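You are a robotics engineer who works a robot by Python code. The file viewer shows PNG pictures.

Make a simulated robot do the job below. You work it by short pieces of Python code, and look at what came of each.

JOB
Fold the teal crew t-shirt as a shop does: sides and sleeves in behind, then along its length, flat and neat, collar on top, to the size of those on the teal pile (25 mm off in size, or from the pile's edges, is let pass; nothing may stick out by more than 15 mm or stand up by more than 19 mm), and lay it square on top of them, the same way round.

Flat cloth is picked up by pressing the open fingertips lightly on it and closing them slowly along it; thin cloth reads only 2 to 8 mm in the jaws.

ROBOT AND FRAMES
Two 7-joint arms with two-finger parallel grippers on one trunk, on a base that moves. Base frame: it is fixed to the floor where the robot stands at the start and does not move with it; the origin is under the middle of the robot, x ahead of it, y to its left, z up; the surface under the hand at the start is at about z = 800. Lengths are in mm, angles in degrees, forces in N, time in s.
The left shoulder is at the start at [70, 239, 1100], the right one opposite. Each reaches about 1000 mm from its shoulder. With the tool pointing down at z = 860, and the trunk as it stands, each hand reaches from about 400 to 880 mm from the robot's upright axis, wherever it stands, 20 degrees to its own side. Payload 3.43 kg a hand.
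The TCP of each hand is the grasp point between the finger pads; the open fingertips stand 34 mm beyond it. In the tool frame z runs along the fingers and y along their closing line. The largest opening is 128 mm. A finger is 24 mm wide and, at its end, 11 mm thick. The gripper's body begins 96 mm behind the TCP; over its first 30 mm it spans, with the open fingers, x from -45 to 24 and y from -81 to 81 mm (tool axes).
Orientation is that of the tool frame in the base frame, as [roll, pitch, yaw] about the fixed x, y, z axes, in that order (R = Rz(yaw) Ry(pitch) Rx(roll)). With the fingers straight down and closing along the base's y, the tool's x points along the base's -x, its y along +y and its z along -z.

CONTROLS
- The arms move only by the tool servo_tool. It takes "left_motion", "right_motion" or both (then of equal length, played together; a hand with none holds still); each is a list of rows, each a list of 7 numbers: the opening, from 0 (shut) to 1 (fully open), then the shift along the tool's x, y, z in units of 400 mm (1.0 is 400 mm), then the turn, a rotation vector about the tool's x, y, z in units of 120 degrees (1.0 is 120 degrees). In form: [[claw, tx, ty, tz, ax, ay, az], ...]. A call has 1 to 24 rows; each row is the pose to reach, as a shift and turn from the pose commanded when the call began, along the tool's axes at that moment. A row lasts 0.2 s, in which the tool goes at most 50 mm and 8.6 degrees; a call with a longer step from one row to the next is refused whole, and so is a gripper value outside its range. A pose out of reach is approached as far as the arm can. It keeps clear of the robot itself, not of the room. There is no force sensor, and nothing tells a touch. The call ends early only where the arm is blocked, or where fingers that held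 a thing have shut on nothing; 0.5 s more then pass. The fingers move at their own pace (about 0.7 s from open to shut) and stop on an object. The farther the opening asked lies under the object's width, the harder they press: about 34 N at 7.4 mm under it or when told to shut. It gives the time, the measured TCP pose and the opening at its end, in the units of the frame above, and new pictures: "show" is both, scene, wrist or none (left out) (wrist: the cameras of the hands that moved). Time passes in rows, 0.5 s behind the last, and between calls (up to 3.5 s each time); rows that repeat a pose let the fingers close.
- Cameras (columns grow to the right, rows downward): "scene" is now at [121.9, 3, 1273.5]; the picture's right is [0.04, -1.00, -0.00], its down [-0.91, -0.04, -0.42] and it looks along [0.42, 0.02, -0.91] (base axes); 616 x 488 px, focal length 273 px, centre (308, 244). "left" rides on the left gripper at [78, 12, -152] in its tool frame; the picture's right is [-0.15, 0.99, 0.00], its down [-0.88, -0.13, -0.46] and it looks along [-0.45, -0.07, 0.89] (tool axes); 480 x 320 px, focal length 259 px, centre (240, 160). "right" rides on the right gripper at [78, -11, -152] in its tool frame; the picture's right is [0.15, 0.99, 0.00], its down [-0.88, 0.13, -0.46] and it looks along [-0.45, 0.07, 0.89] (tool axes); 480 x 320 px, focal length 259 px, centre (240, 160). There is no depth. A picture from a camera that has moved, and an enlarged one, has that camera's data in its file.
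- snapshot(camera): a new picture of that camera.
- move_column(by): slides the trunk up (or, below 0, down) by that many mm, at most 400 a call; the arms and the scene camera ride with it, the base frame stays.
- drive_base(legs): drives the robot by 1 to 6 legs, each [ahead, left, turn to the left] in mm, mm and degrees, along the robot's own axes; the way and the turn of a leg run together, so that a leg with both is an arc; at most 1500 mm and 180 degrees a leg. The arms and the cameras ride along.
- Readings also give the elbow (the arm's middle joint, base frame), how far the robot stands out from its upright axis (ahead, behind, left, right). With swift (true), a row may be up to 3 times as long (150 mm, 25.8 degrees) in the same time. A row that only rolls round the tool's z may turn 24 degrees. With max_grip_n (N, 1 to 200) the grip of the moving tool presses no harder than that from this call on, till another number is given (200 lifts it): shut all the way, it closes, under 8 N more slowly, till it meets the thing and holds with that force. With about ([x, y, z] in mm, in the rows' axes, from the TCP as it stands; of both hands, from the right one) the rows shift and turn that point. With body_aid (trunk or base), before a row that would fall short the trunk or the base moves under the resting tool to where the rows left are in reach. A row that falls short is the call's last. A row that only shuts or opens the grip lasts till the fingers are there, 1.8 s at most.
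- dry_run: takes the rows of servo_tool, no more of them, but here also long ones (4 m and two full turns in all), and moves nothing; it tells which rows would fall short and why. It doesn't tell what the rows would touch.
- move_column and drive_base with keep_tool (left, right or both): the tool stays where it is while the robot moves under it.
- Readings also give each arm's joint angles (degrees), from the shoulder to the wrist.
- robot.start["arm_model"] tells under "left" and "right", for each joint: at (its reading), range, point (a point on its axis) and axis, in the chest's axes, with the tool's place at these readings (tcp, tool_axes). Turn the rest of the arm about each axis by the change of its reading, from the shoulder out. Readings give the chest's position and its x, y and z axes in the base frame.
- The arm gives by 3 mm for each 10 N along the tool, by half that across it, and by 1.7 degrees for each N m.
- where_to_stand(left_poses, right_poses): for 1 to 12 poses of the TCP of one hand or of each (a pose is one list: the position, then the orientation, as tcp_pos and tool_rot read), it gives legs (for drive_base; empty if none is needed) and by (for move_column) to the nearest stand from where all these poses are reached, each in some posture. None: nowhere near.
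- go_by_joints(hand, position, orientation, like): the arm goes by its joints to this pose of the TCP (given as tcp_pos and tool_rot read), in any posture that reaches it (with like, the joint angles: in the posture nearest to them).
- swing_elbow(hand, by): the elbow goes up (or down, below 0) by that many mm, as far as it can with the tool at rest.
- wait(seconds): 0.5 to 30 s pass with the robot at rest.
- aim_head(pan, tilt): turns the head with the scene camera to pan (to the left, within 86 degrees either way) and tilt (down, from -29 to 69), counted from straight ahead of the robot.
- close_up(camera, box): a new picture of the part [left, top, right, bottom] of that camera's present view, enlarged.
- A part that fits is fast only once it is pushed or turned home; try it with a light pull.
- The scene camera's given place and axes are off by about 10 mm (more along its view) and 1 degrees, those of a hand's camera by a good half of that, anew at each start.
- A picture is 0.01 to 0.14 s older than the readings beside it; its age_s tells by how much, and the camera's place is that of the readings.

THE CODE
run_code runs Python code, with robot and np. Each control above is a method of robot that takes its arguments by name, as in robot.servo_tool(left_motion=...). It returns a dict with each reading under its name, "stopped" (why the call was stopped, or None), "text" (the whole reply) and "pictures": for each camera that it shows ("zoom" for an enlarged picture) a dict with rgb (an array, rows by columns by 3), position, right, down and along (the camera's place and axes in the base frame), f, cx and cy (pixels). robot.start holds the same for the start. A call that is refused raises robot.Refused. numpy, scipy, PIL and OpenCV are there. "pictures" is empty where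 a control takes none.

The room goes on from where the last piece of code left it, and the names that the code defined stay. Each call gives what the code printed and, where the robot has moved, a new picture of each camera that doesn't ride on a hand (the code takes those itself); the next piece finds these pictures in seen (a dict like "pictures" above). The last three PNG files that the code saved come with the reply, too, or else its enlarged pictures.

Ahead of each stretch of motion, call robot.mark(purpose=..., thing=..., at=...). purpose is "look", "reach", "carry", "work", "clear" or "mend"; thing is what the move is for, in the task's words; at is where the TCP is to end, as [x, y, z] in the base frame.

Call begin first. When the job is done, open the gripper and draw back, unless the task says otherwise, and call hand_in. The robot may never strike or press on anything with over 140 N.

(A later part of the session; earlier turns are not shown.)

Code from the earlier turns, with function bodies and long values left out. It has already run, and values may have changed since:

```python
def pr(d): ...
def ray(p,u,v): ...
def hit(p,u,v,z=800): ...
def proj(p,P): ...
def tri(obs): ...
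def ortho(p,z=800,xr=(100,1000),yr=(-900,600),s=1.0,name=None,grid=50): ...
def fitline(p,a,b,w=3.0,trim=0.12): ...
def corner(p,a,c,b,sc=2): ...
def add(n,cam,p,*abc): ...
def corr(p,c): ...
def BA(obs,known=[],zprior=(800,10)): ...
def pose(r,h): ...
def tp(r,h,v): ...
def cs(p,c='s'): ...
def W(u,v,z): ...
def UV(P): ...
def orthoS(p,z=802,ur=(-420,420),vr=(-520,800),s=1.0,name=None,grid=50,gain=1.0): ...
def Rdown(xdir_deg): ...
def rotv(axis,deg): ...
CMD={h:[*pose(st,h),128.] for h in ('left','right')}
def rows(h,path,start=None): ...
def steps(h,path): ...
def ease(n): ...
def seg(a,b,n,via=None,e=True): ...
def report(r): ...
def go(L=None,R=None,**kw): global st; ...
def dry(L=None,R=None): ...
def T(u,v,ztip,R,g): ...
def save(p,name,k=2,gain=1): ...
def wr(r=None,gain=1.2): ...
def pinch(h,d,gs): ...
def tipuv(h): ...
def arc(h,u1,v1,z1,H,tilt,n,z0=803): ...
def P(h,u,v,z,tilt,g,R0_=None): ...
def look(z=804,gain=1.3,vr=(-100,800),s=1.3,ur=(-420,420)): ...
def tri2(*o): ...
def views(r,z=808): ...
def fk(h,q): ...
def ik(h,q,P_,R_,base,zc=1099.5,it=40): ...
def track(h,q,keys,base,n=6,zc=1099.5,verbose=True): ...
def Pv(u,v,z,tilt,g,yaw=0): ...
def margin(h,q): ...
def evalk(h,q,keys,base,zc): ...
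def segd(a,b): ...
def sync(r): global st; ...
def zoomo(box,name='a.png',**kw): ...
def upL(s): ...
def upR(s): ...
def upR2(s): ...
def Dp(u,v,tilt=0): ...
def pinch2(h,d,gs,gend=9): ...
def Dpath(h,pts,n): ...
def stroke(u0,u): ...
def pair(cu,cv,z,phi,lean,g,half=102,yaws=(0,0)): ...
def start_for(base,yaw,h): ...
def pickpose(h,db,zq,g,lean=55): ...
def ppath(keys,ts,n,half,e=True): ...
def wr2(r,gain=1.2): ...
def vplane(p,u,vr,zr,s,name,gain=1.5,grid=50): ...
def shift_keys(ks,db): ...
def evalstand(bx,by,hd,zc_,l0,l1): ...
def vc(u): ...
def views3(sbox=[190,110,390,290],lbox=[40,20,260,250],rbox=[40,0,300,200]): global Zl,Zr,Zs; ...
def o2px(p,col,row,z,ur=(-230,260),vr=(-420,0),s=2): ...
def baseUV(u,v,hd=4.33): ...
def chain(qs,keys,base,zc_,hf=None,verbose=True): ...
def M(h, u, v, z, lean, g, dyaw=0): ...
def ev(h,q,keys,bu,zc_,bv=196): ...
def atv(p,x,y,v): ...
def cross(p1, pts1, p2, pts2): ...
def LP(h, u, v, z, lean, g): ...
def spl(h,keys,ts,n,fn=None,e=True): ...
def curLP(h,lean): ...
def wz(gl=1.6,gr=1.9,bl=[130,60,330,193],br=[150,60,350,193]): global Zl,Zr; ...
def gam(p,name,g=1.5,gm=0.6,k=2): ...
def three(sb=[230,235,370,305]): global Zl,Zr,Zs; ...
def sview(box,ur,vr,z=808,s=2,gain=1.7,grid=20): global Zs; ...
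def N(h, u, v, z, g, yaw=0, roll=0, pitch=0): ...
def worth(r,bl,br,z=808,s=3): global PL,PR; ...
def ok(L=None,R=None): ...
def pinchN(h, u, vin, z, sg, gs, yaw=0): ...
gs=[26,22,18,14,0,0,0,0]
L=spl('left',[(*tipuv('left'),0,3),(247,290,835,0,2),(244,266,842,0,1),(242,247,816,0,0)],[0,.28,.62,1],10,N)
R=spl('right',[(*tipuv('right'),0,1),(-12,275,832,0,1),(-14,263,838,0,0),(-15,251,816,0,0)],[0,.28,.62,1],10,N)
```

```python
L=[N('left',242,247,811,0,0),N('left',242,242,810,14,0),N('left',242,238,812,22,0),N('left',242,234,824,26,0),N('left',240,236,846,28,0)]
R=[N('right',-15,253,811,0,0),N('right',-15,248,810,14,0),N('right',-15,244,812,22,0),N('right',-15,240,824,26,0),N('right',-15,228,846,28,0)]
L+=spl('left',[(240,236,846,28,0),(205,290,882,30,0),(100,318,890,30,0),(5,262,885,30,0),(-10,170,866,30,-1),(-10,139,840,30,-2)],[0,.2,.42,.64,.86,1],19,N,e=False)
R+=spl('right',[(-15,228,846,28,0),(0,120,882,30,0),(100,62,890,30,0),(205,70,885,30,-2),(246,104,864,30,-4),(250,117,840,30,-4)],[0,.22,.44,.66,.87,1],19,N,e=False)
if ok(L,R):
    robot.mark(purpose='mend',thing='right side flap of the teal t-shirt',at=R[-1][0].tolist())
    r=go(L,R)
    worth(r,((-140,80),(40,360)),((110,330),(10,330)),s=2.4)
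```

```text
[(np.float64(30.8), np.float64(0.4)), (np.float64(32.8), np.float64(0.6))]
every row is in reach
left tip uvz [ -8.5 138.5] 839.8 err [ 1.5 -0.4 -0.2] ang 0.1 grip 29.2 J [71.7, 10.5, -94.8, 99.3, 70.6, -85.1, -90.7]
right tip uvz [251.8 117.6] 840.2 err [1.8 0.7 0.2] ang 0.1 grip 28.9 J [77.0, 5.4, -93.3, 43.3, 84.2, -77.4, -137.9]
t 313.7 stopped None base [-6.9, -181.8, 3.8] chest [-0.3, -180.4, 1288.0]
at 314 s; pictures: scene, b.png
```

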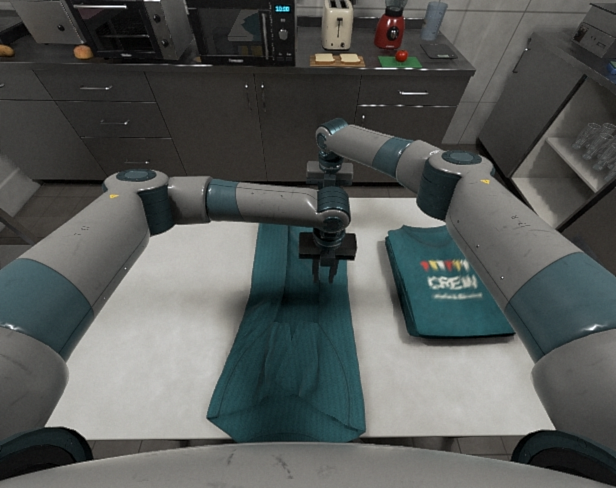

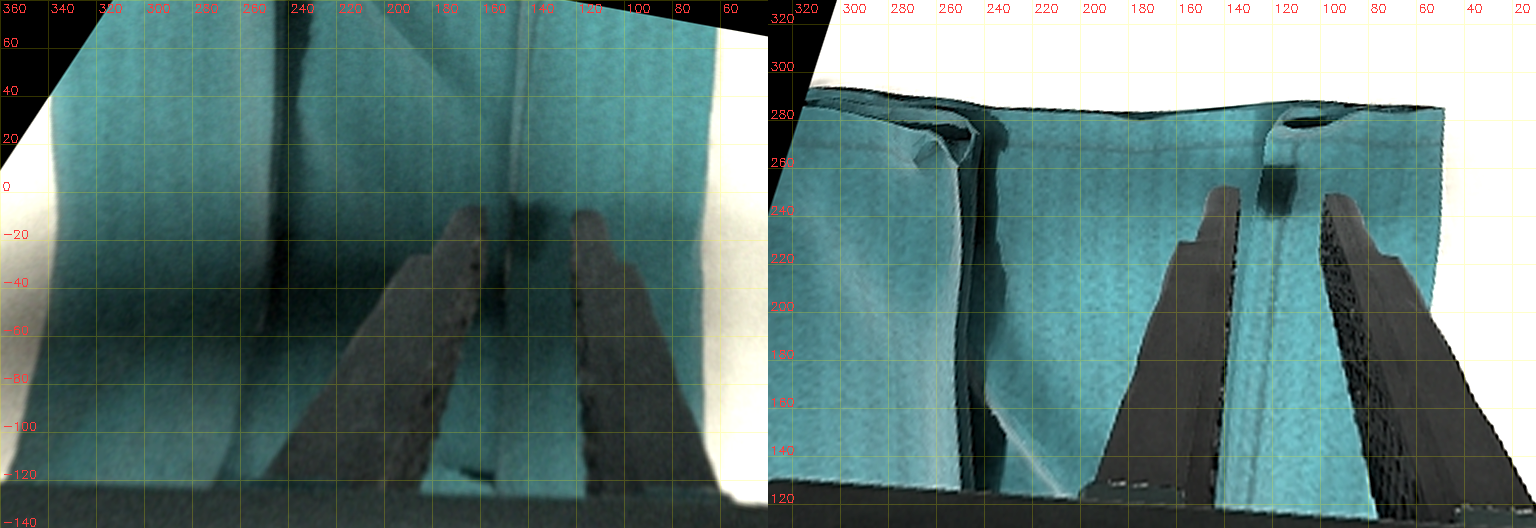

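```python
gs=[21,18,14,0,0,0,0]
L=seg(CMD['left'],N('left',-11,141.5,806.6,24,-2),5)+[N('left',-11,141.5-1.5*min(i+1,4)/4,806.6,g,-2) for i,g in enumerate(gs)]
R=seg(CMD['right'],N('right',249,119,805.6,24,-4),5)+pinchN('right',249,131,805.6,-1,gs,-4)
if ok(L,R):
    r=go(L,R,max_grip_n=10);wz(1.4,1.6,[150,70,330,190],[150,70,330,190])
    if r['left_grip_width']>1.2 and r['right_grip_width']>1.2:
        L=spl('left',[(*tipuv('left'),0,-2),(-12,144,830,0,-1),(-13,156,836,0,0),(-14,168,815,0,0)],[0,.28,.62,1],9,N)
        R=spl('right',[(*tipuv('right'),0,-4),(248,135,832,0,-3),(245,152,838,0,-1),(243,168,815,0,0)],[0,.28,.62,1],9,N)
        if ok(L,R):
            robot.mark(purpose='mend',thing='draw the right side flap in',at=R[-1][0].tolist())
            r=go(L,R)
            worth(r,((-140,80),(40,360)),((110,330),(30,350)),s=2.4)
            sview([190,190,410,450],(-380,330),(10,410),s=1.7,grid=50)
```

```text
[(np.float64(9.1), np.float64(0.0)), (np.float64(9.3), np.float64(0.0))]
every row is in reach
left tip uvz [-10.  139.9] 807.1 err [ 1.2 -0.2  0.5] ang 0.4 grip 1.9 J [69.3, 10.1, -96.5, 96.8, 68.3, -83.1, -91.8]
right tip uvz [251.2 130.2] 805.9 err [2.3 1.4 0.3] ang 0.3 grip 2.2 J [74.1, 1.4, -92.8, 35.8, 83.0, -75.4, -141.1]
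t 316.1 stopped None base [-6.9, -181.8, 3.8] chest [-0.7, -180.4, 1288.0]
[(np.float64(9.4), np.float64(0.5)), (np.float64(10.8), np.float64(1.0))]
every row is in reach
left tip uvz [-12.1 168.2] 815.0 err [2.  0.4 0. ] ang 0.3 grip 2.2 J [69.6, 14.1, -95.8, 101.1, 68.3, -83.5, -90.1]
right tip uvz [244.5 168.1] 814.9 err [ 1.5  0.3 -0.1] ang 0.2 grip 2.2 J [75.1, -1.6, -94.6, 35.8, 84.3, -75.5, -141.8]
t 319.7 stopped None base [-6.9, -181.8, 3.8] chest [-0.5, -180.0, 1287.6]
at 320 s; pictures: scene, b.png, z.png, a.png
```

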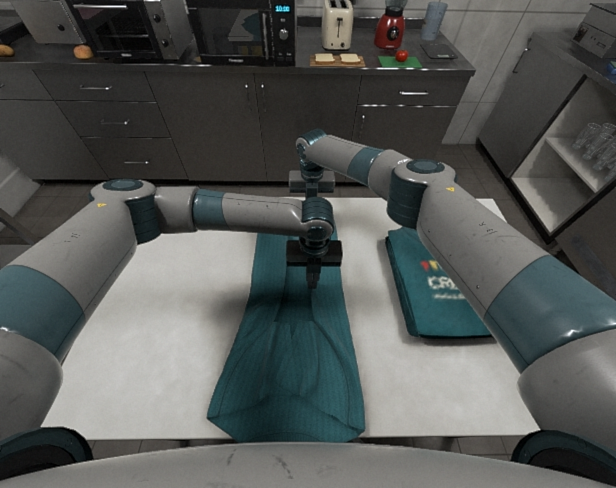

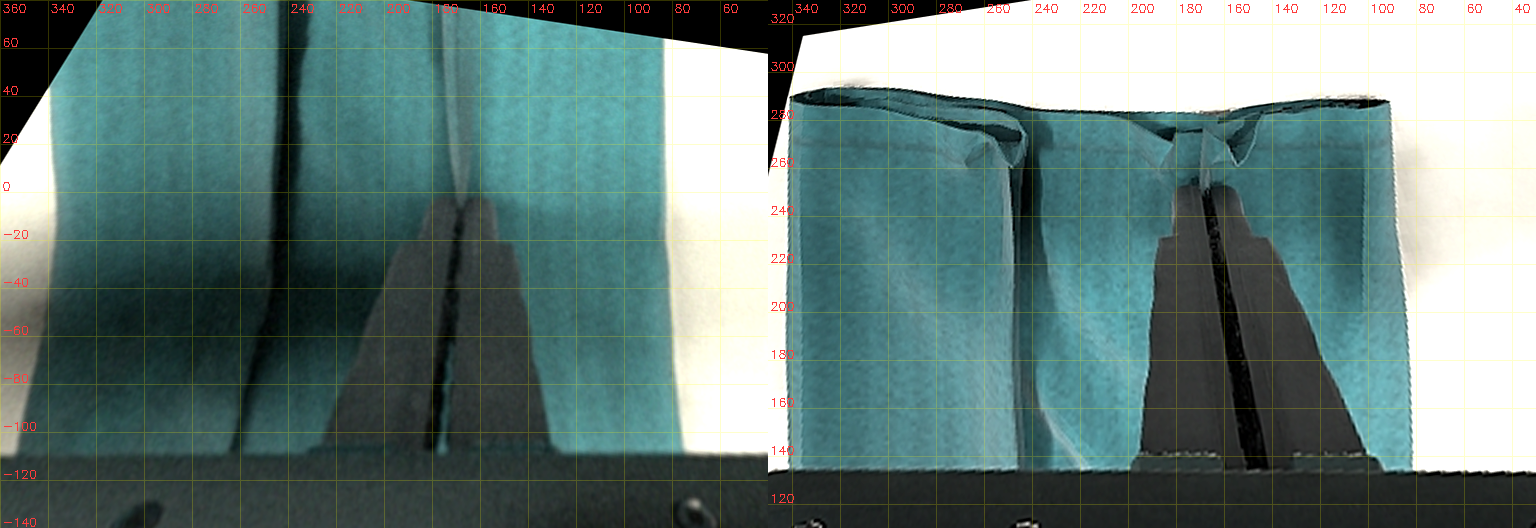

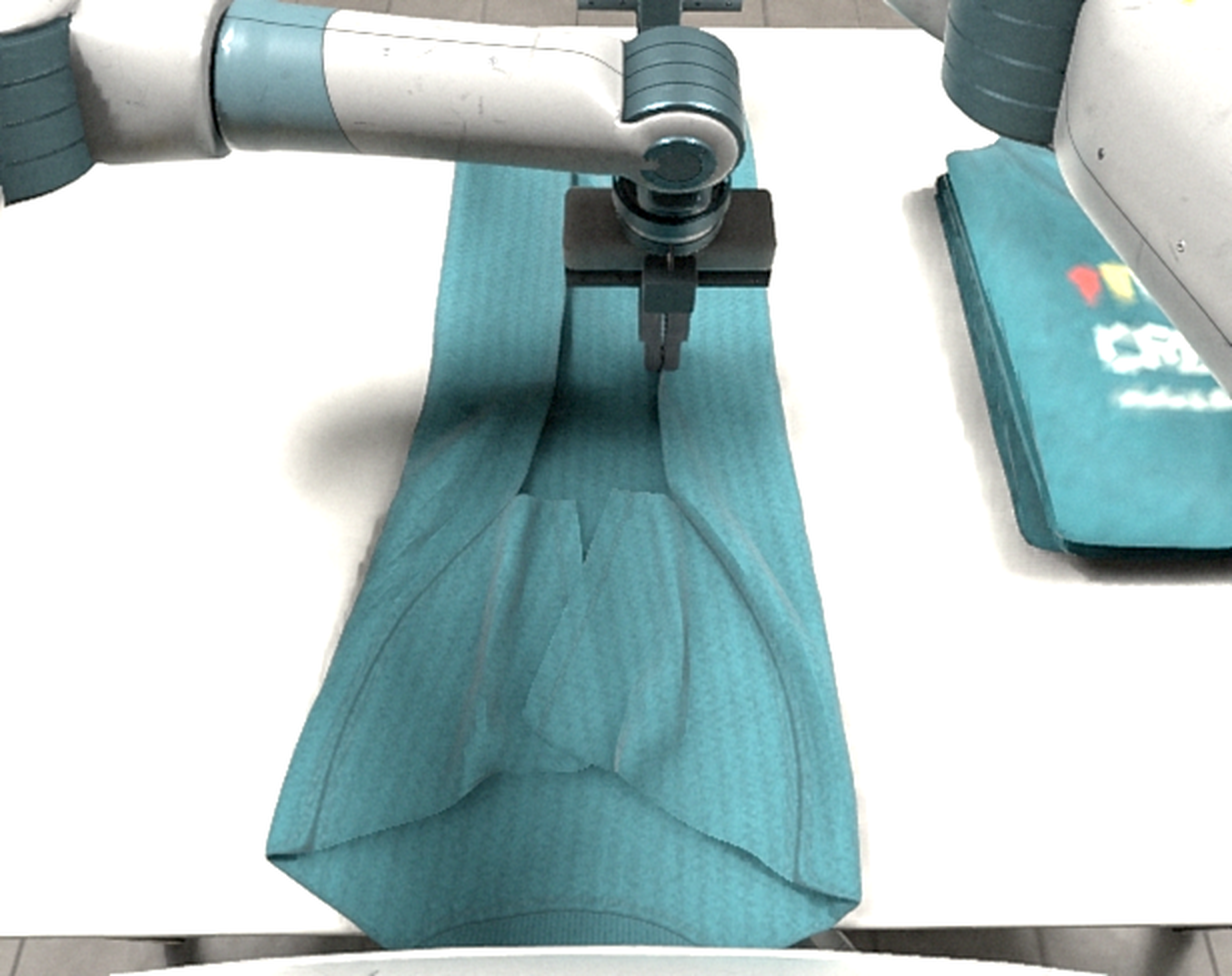

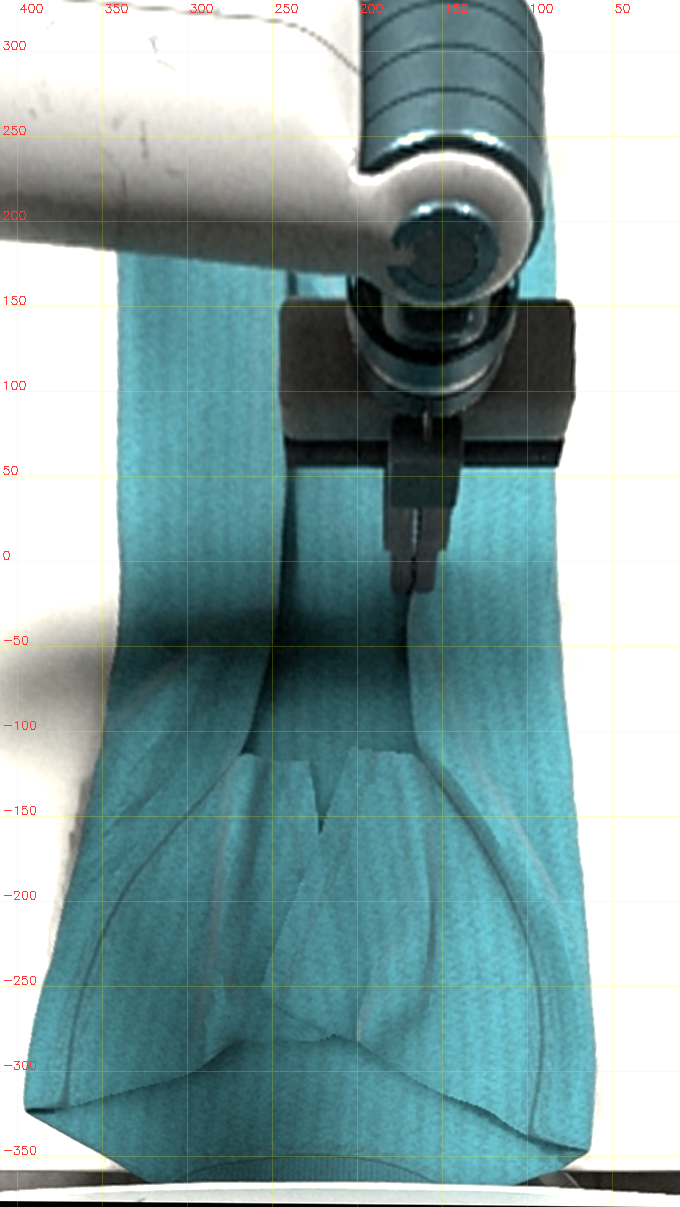

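```python
b=robot.close_up(camera='right',box=[130,50,360,160])['pictures']['zoom'];gam(b,'b.png',1.9,0.8,3)
b=robot.close_up(camera='right',box=[195,70,295,140])['pictures']['zoom'];gam(b,'a.png',2.0,0.8,2)
```

```text
at 320 s; pictures: b.png, a.png
```

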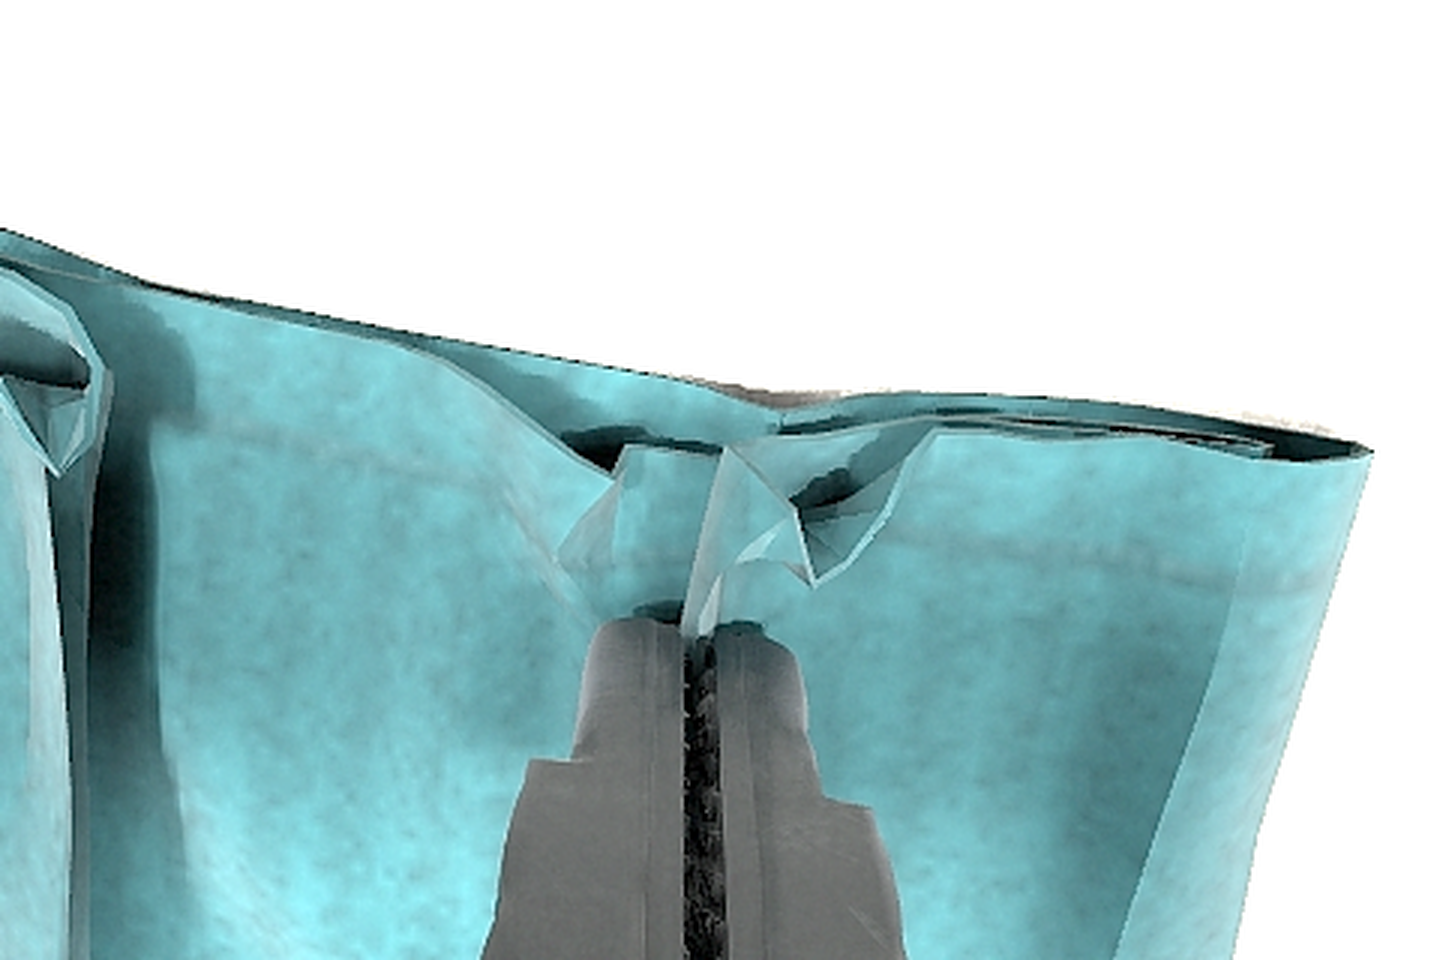

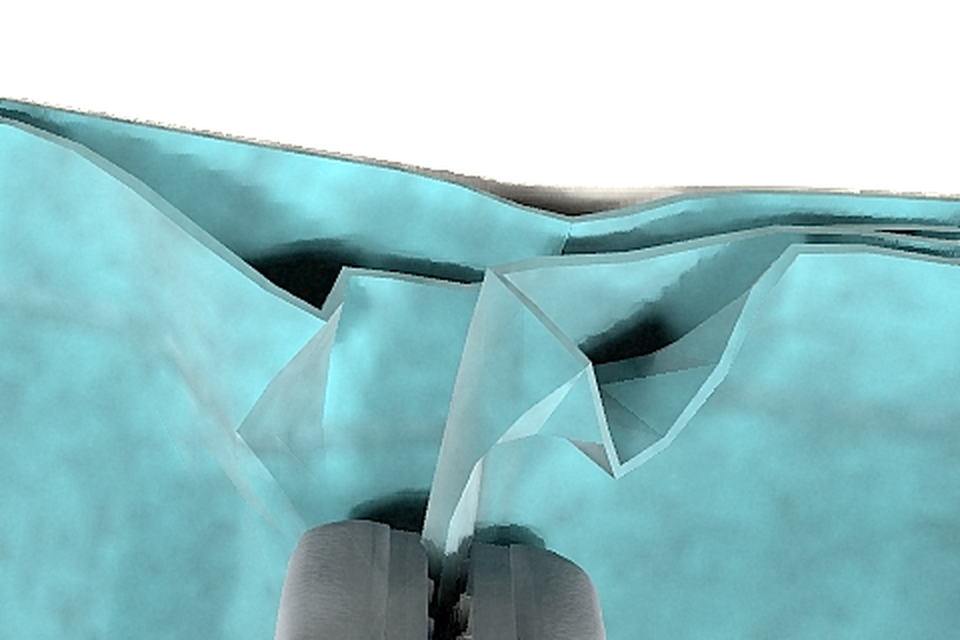

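```python
L=[N('left',-14,167,811,0,0),N('left',-14,172,810,14,0),N('left',-14,176,812,22,0),N('left',-14,181,824,26,0),N('left',-14,195,846,28,0)]
R=[N('right',243,165,811,0,0),N('right',243,169,810,14,0),N('right',243,173,812,22,0),N('right',243,175,824,26,0),N('right',240,168,846,28,0)]
L+=spl('left',[(-14,195,846,28,0),(-15,290,895,30,0),(-10,370,925,30,0),(-5,385,930,30,0)],[0,.3,.65,1],12,N,e=False)
R+=spl('right',[(240,168,846,28,0),(190,110,890,30,0),(70,70,922,30,0),(5,75,930,30,0)],[0,.3,.72,1],12,N,e=False)
if ok(L,R):
    robot.mark(purpose='clear',thing='right side flap of the teal t-shirt',at=R[-1][0].tolist())
    r=go(L,R)
    robot.mark(purpose='mend',thing='sleeves of the teal t-shirt',at=N('right',-255,245,850,30)[0].tolist())
    r=robot.drive_base(legs=[[-255,0,0]]);sync(r);report(r);bu,bv=UV(np.array([*r['robot x, y, heading'][:2],0]));print(bu,bv)
    sview([205,150,395,345],(-430,330),(10,410),s=1.6,grid=50)
    worth(r,((-420,-100),(60,420)),((-420,-100),(20,380)),s=2.1)
```

```text
[(np.float64(33.1), np.float64(0.0)), (np.float64(28.1), np.float64(0.0))]
every row is in reach
left tip uvz [ -3.3 385.4] 930.0 err [1.6 0.7 0. ] ang 0.3 grip 28.5 J [79.7, 44.4, -90.8, 120.2, 79.3, -86.6, -103.2]
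right tip uvz [ 6.  75.7] 930.0 err [1.1 0.8 0. ] ang 0.3 grip 29.2 J [84.1, 32.2, -96.1, 114.5, 81.5, -83.7, -97.5]
t 324.4 stopped None base [-6.9, -181.8, 3.8] chest [-1.3, -179.8, 1286.5]
left tip uvz [-262.3  392.9] 930.9 err [0. 0. 0.] ang 0.0 grip 28.5 J [79.7, 44.4, -90.8, 120.3, 79.2, -86.6, -103.2]
right tip uvz [-249.    82.7] 930.6 err [0. 0. 0.] ang 0.0 grip 29.2 J [84.1, 32.2, -96.1, 114.5, 81.4, -83.7, -97.6]
t 326.7 stopped None base [-266.9, -198.1, 4.3] chest [-258.0, -196.9, 1286.6]
-777.2152801678264 197.02258090433102
at 327 s; pictures: scene, z.png, a.png, b.png
```

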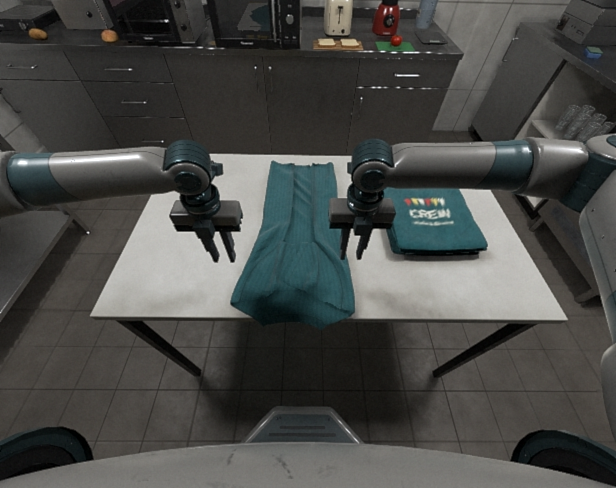

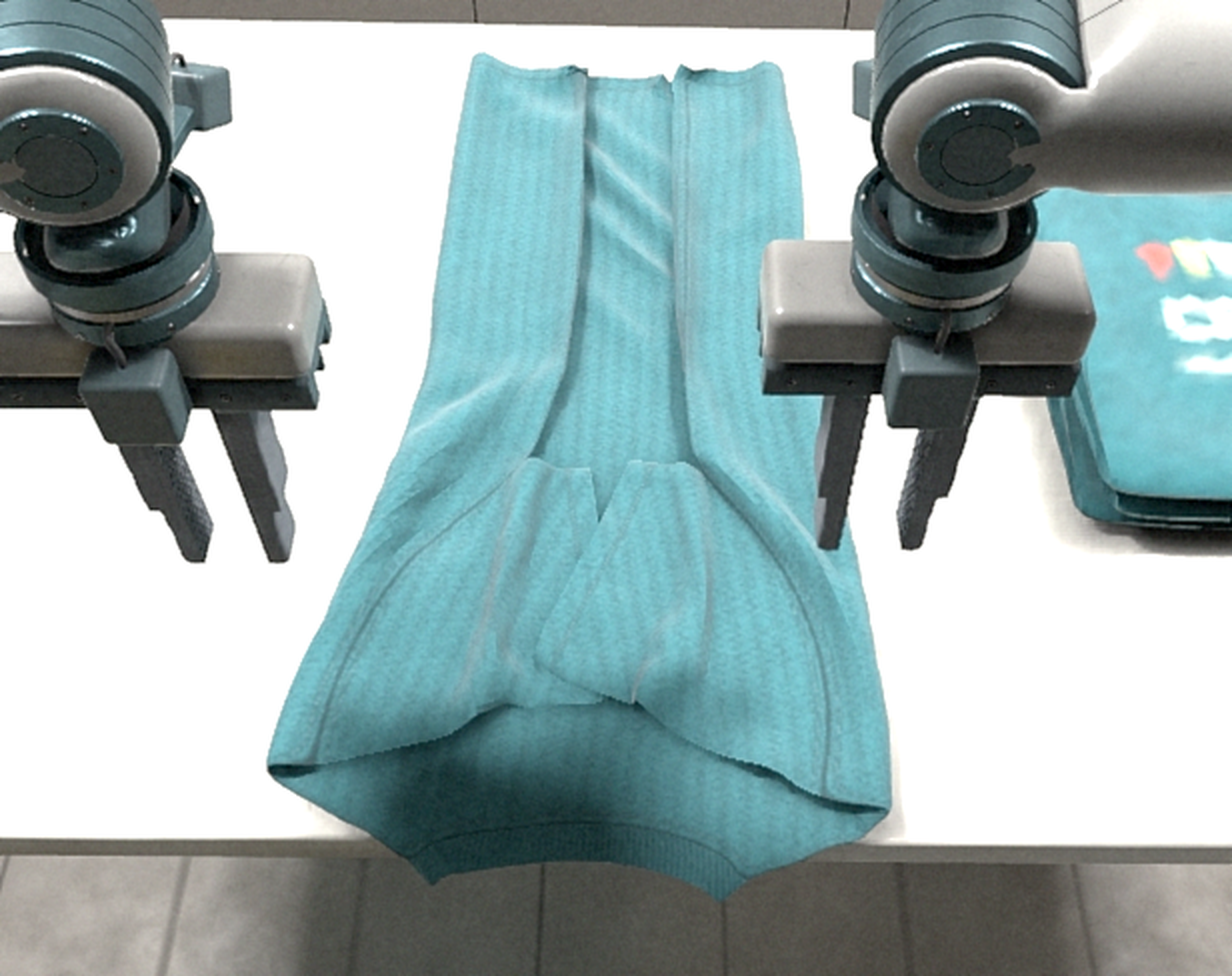

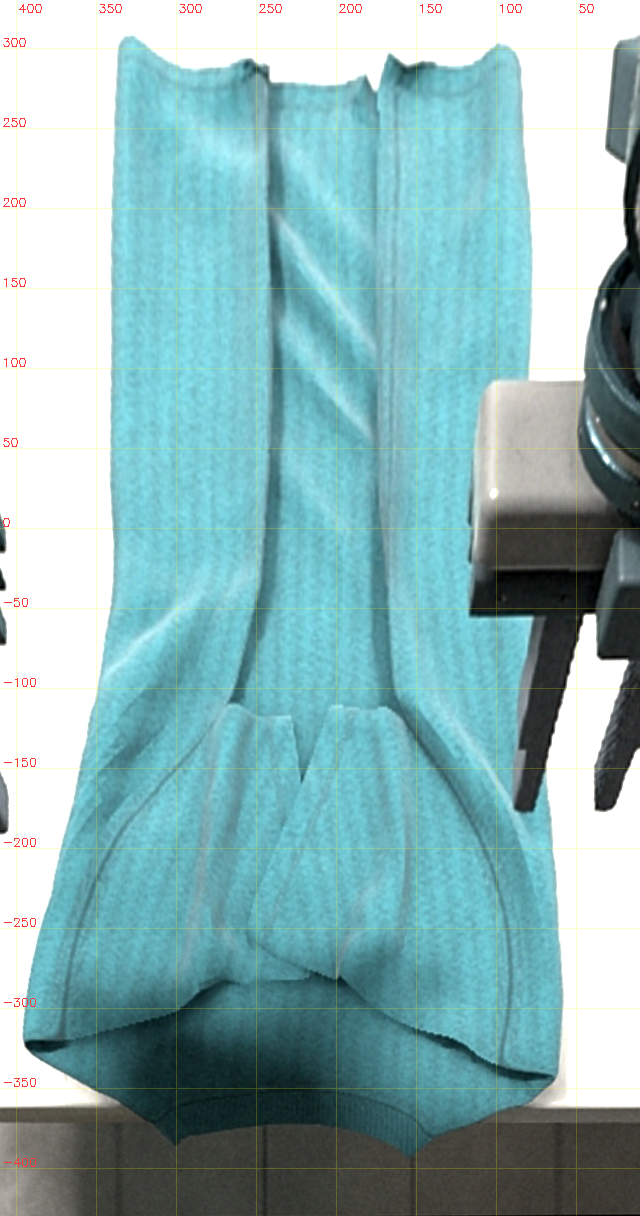

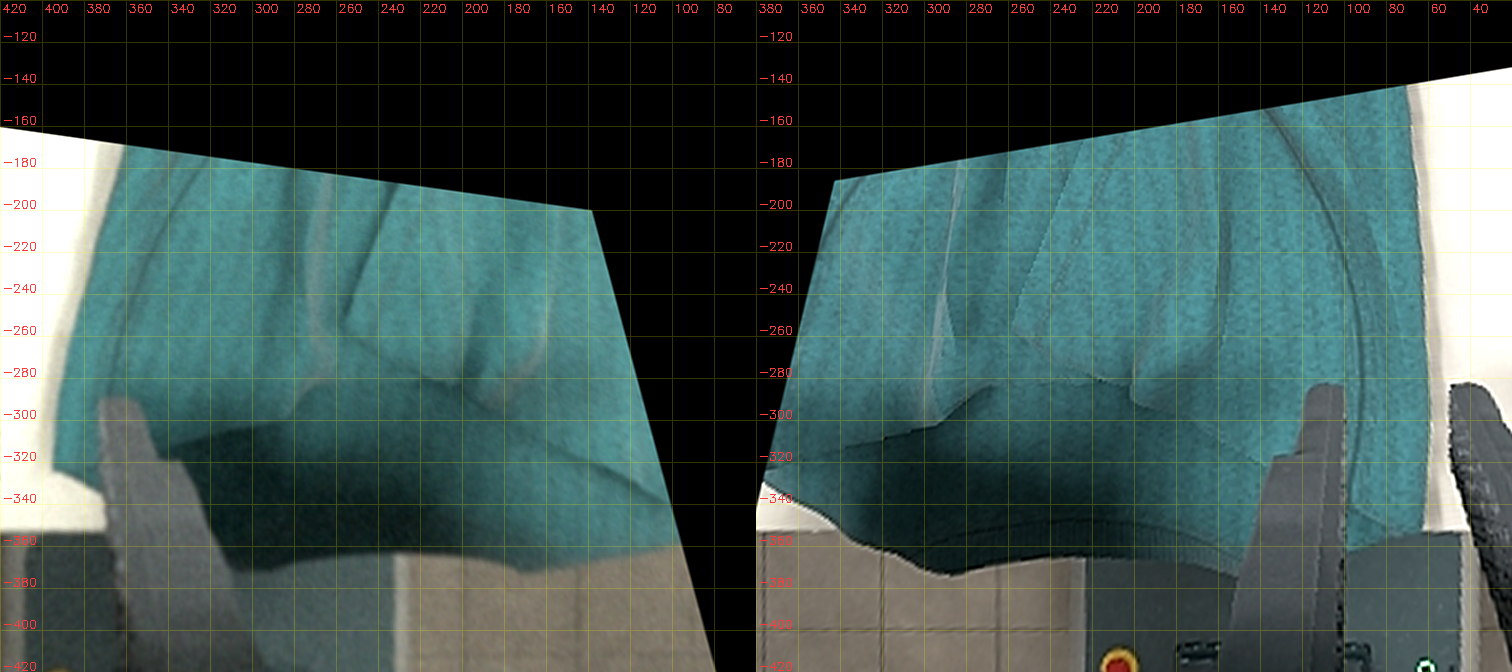

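```python
R=spl('right',[(*tipuv('right'),30,0),(-250,190,885,28,-14),(-251,226,835,26,-21),(-251,227,809.3,26,-22)],[0,.55,.85,1],12,N)
R+=[N('right',-251,227,809.3,g,-22) for g in (22,18,14,0,0,0,0)]
if ok(None,R):
    robot.mark(purpose='mend',thing='right sleeve of the teal t-shirt',at=R[-1][0].tolist())
    r=go(None,R,max_grip_n=10)
    b=robot.close_up(camera='right',box=[130,50,350,200])['pictures']['zoom'];gam(b,'b.png',1.8,0.8)
    sview([225,225,365,335],(-400,-60),(30,410),s=2.4)
```

```text
[(np.float64(24.3), np.float64(2.9))]
every row is in reach
left tip uvz [-261.4  393.5] 930.2 err [ 0.9  0.7 -0.7] ang 0.1 grip 28.5 J [79.6, 44.4, -90.8, 120.2, 79.2, -86.5, -103.2]
right tip uvz [-250.3  227.4] 809.1 err [ 0.7  0.5 -0.2] ang 0.2 grip 5.2 J [72.5, 11.9, -99.6, 96.4, 71.1, -79.3, -70.4]
t 331.8 stopped None base [-266.8, -198.1, 4.3] chest [-256.9, -196.0, 1287.3]
at 333 s; pictures: scene, b.png, z.png, a.png
```

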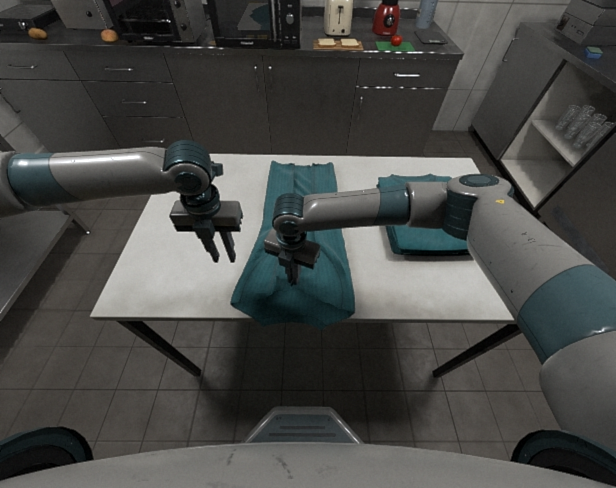

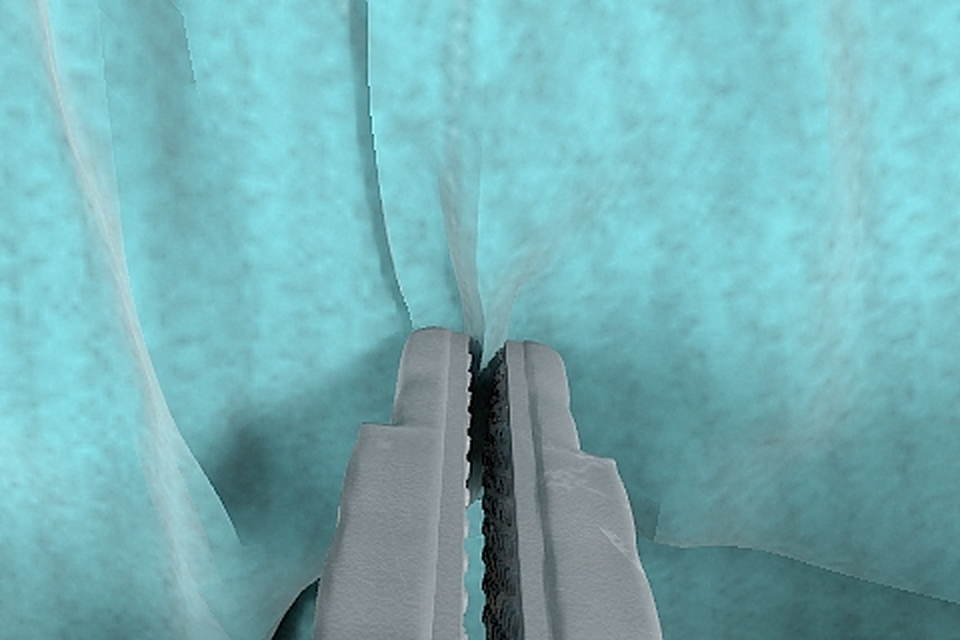

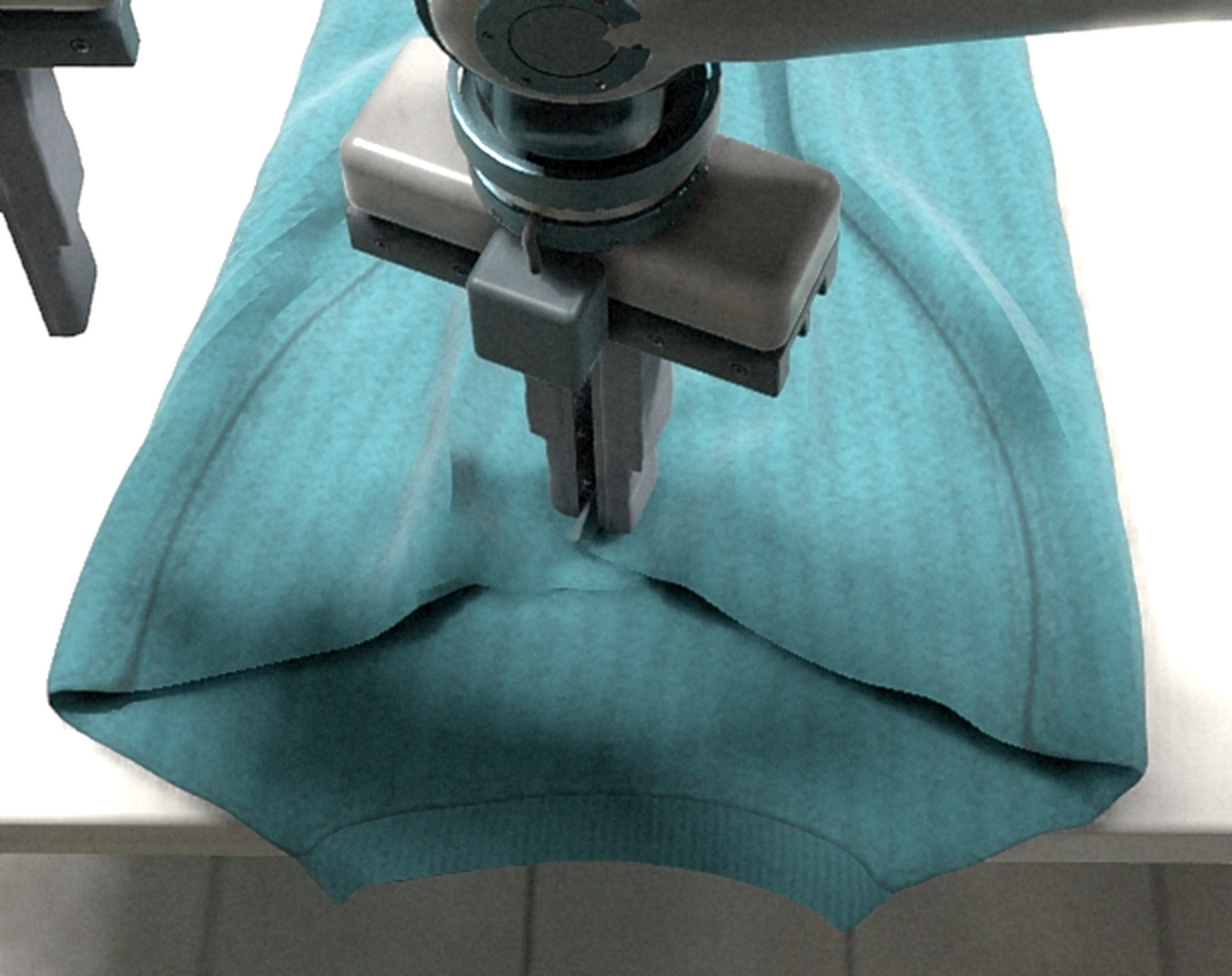

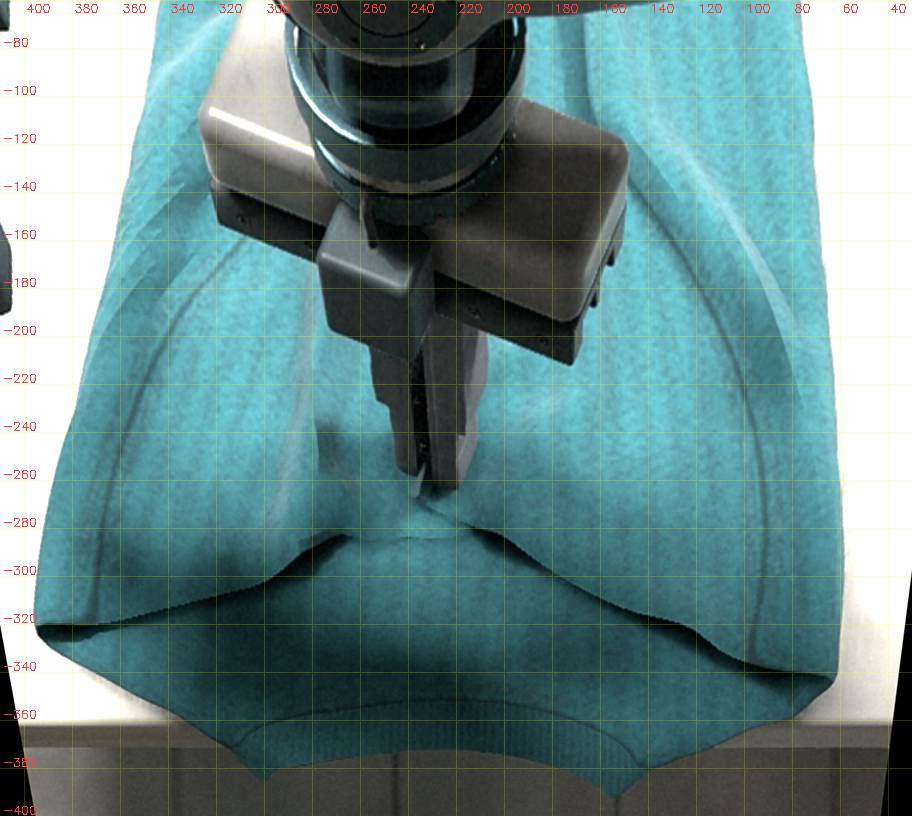

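```python
R=spl('right',[(*tipuv('right'),0,-22,0),(-246,195,860,0,-22,4),(-236,125,925,0,-22,13),(-228,62,962,0,-22,22)],[0,.28,.66,1],11,N)
L=spl('left',[(*tipuv('left'),28,0,0),(-255,300,890,27,12,-8)],[0,1],11,N)
if ok(L,R):
    robot.mark(purpose='mend',thing='hold up the right sleeve',at=R[-1][0].tolist())
    r=go(L,R)
    a=robot.close_up(camera='left',box=[150,30,450,230])['pictures']['zoom'];gam(a,'b.png',1.5,0.8);Zl=cs(a,'l')
    sview([225,200,375,335],(-400,20),(30,410),s=2.3)
```

```text
[(np.float64(12.1), np.float64(1.8)), (np.float64(34.1), np.float64(3.1))]
every row is in reach
left tip uvz [-253.8  299.6] 889.1 err [ 1.2 -0.2 -0.9] ang 0.1 grip 28.5 J [73.0, 36.3, -88.9, 115.2, 75.1, -79.7, -88.9]
right tip uvz [-227.    61.3] 961.9 err [ 1.1 -0.6 -0.1] ang 0.1 grip 4.4 J [77.6, 47.2, -85.1, 114.2, 89.7, -69.5, -93.2]
t 340.3 stopped None base [-266.8, -198.1, 4.3] chest [-256.7, -197.5, 1286.6]
at 342 s; pictures: scene, b.png, z.png, a.png
```

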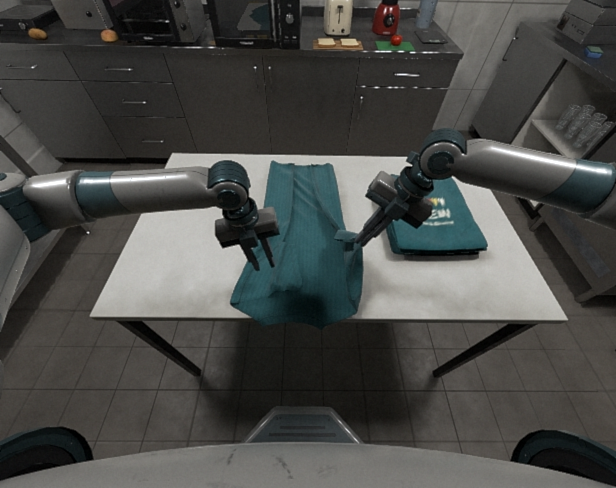

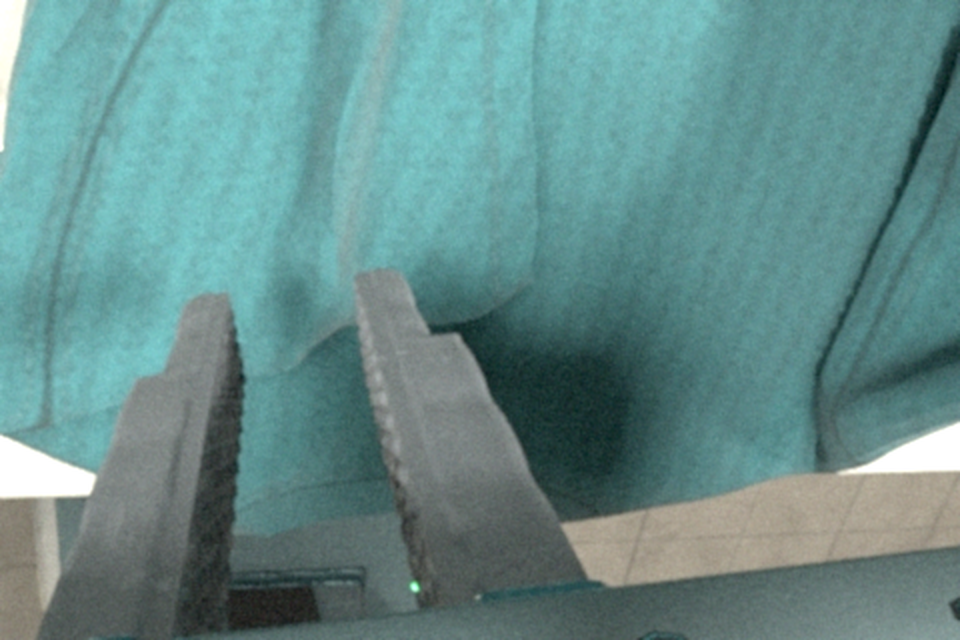

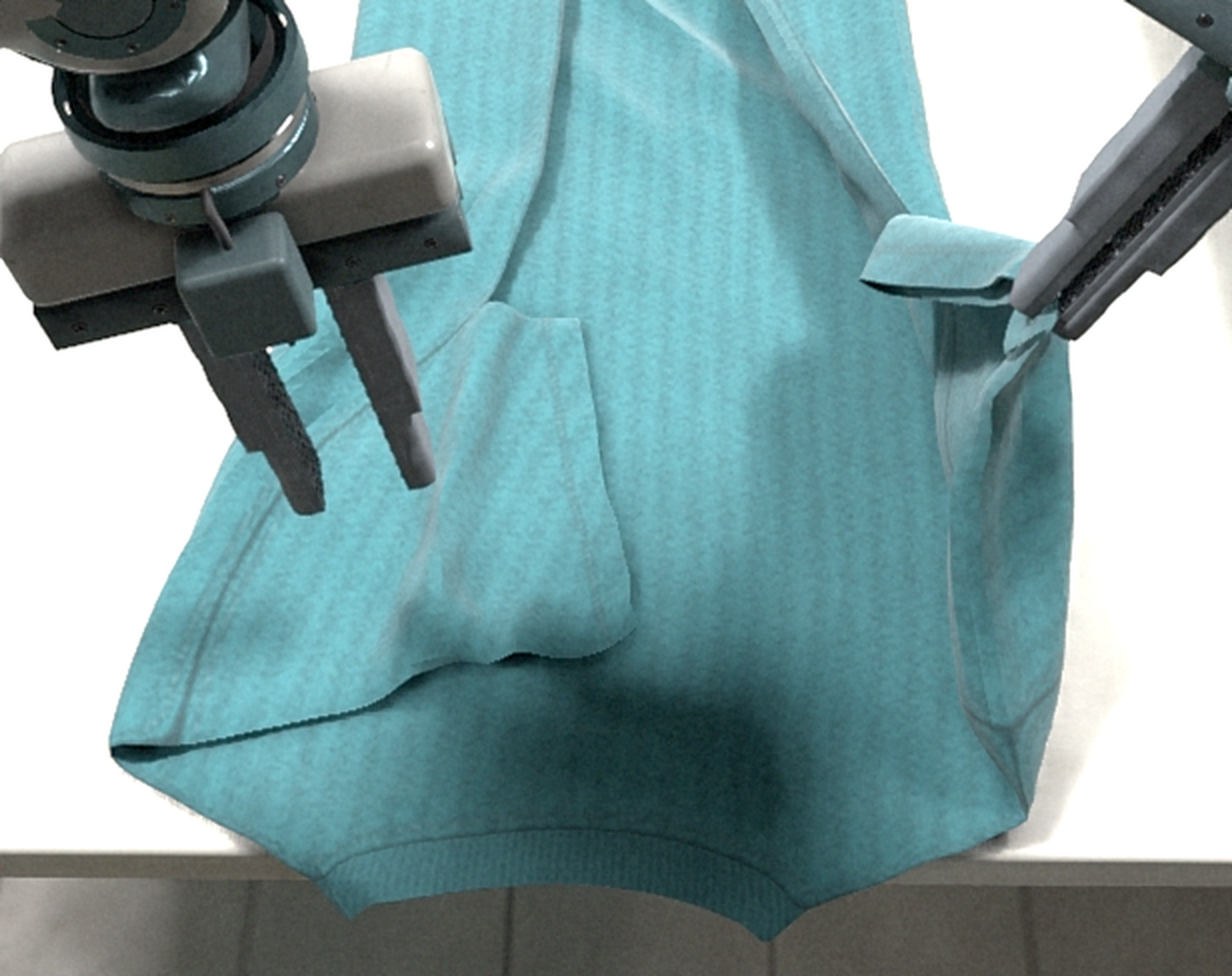

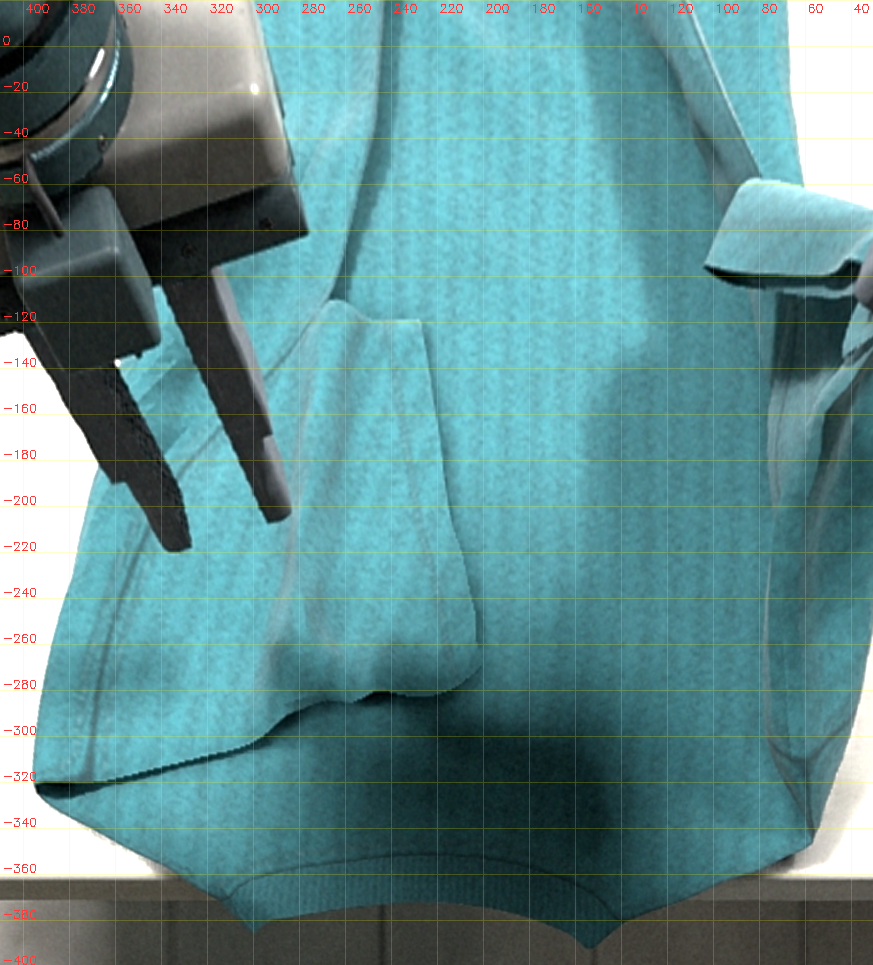

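```python
import inspect
S=robot.snapshot(camera='scene')['pictures']['scene'];gam(S,'s.png',1.3,0.9)
sview([150,150,430,400],(-420,60),(20,460),z=808,s=2)
```

```text
at 347 s; pictures: s.png, z.png, a.png
```

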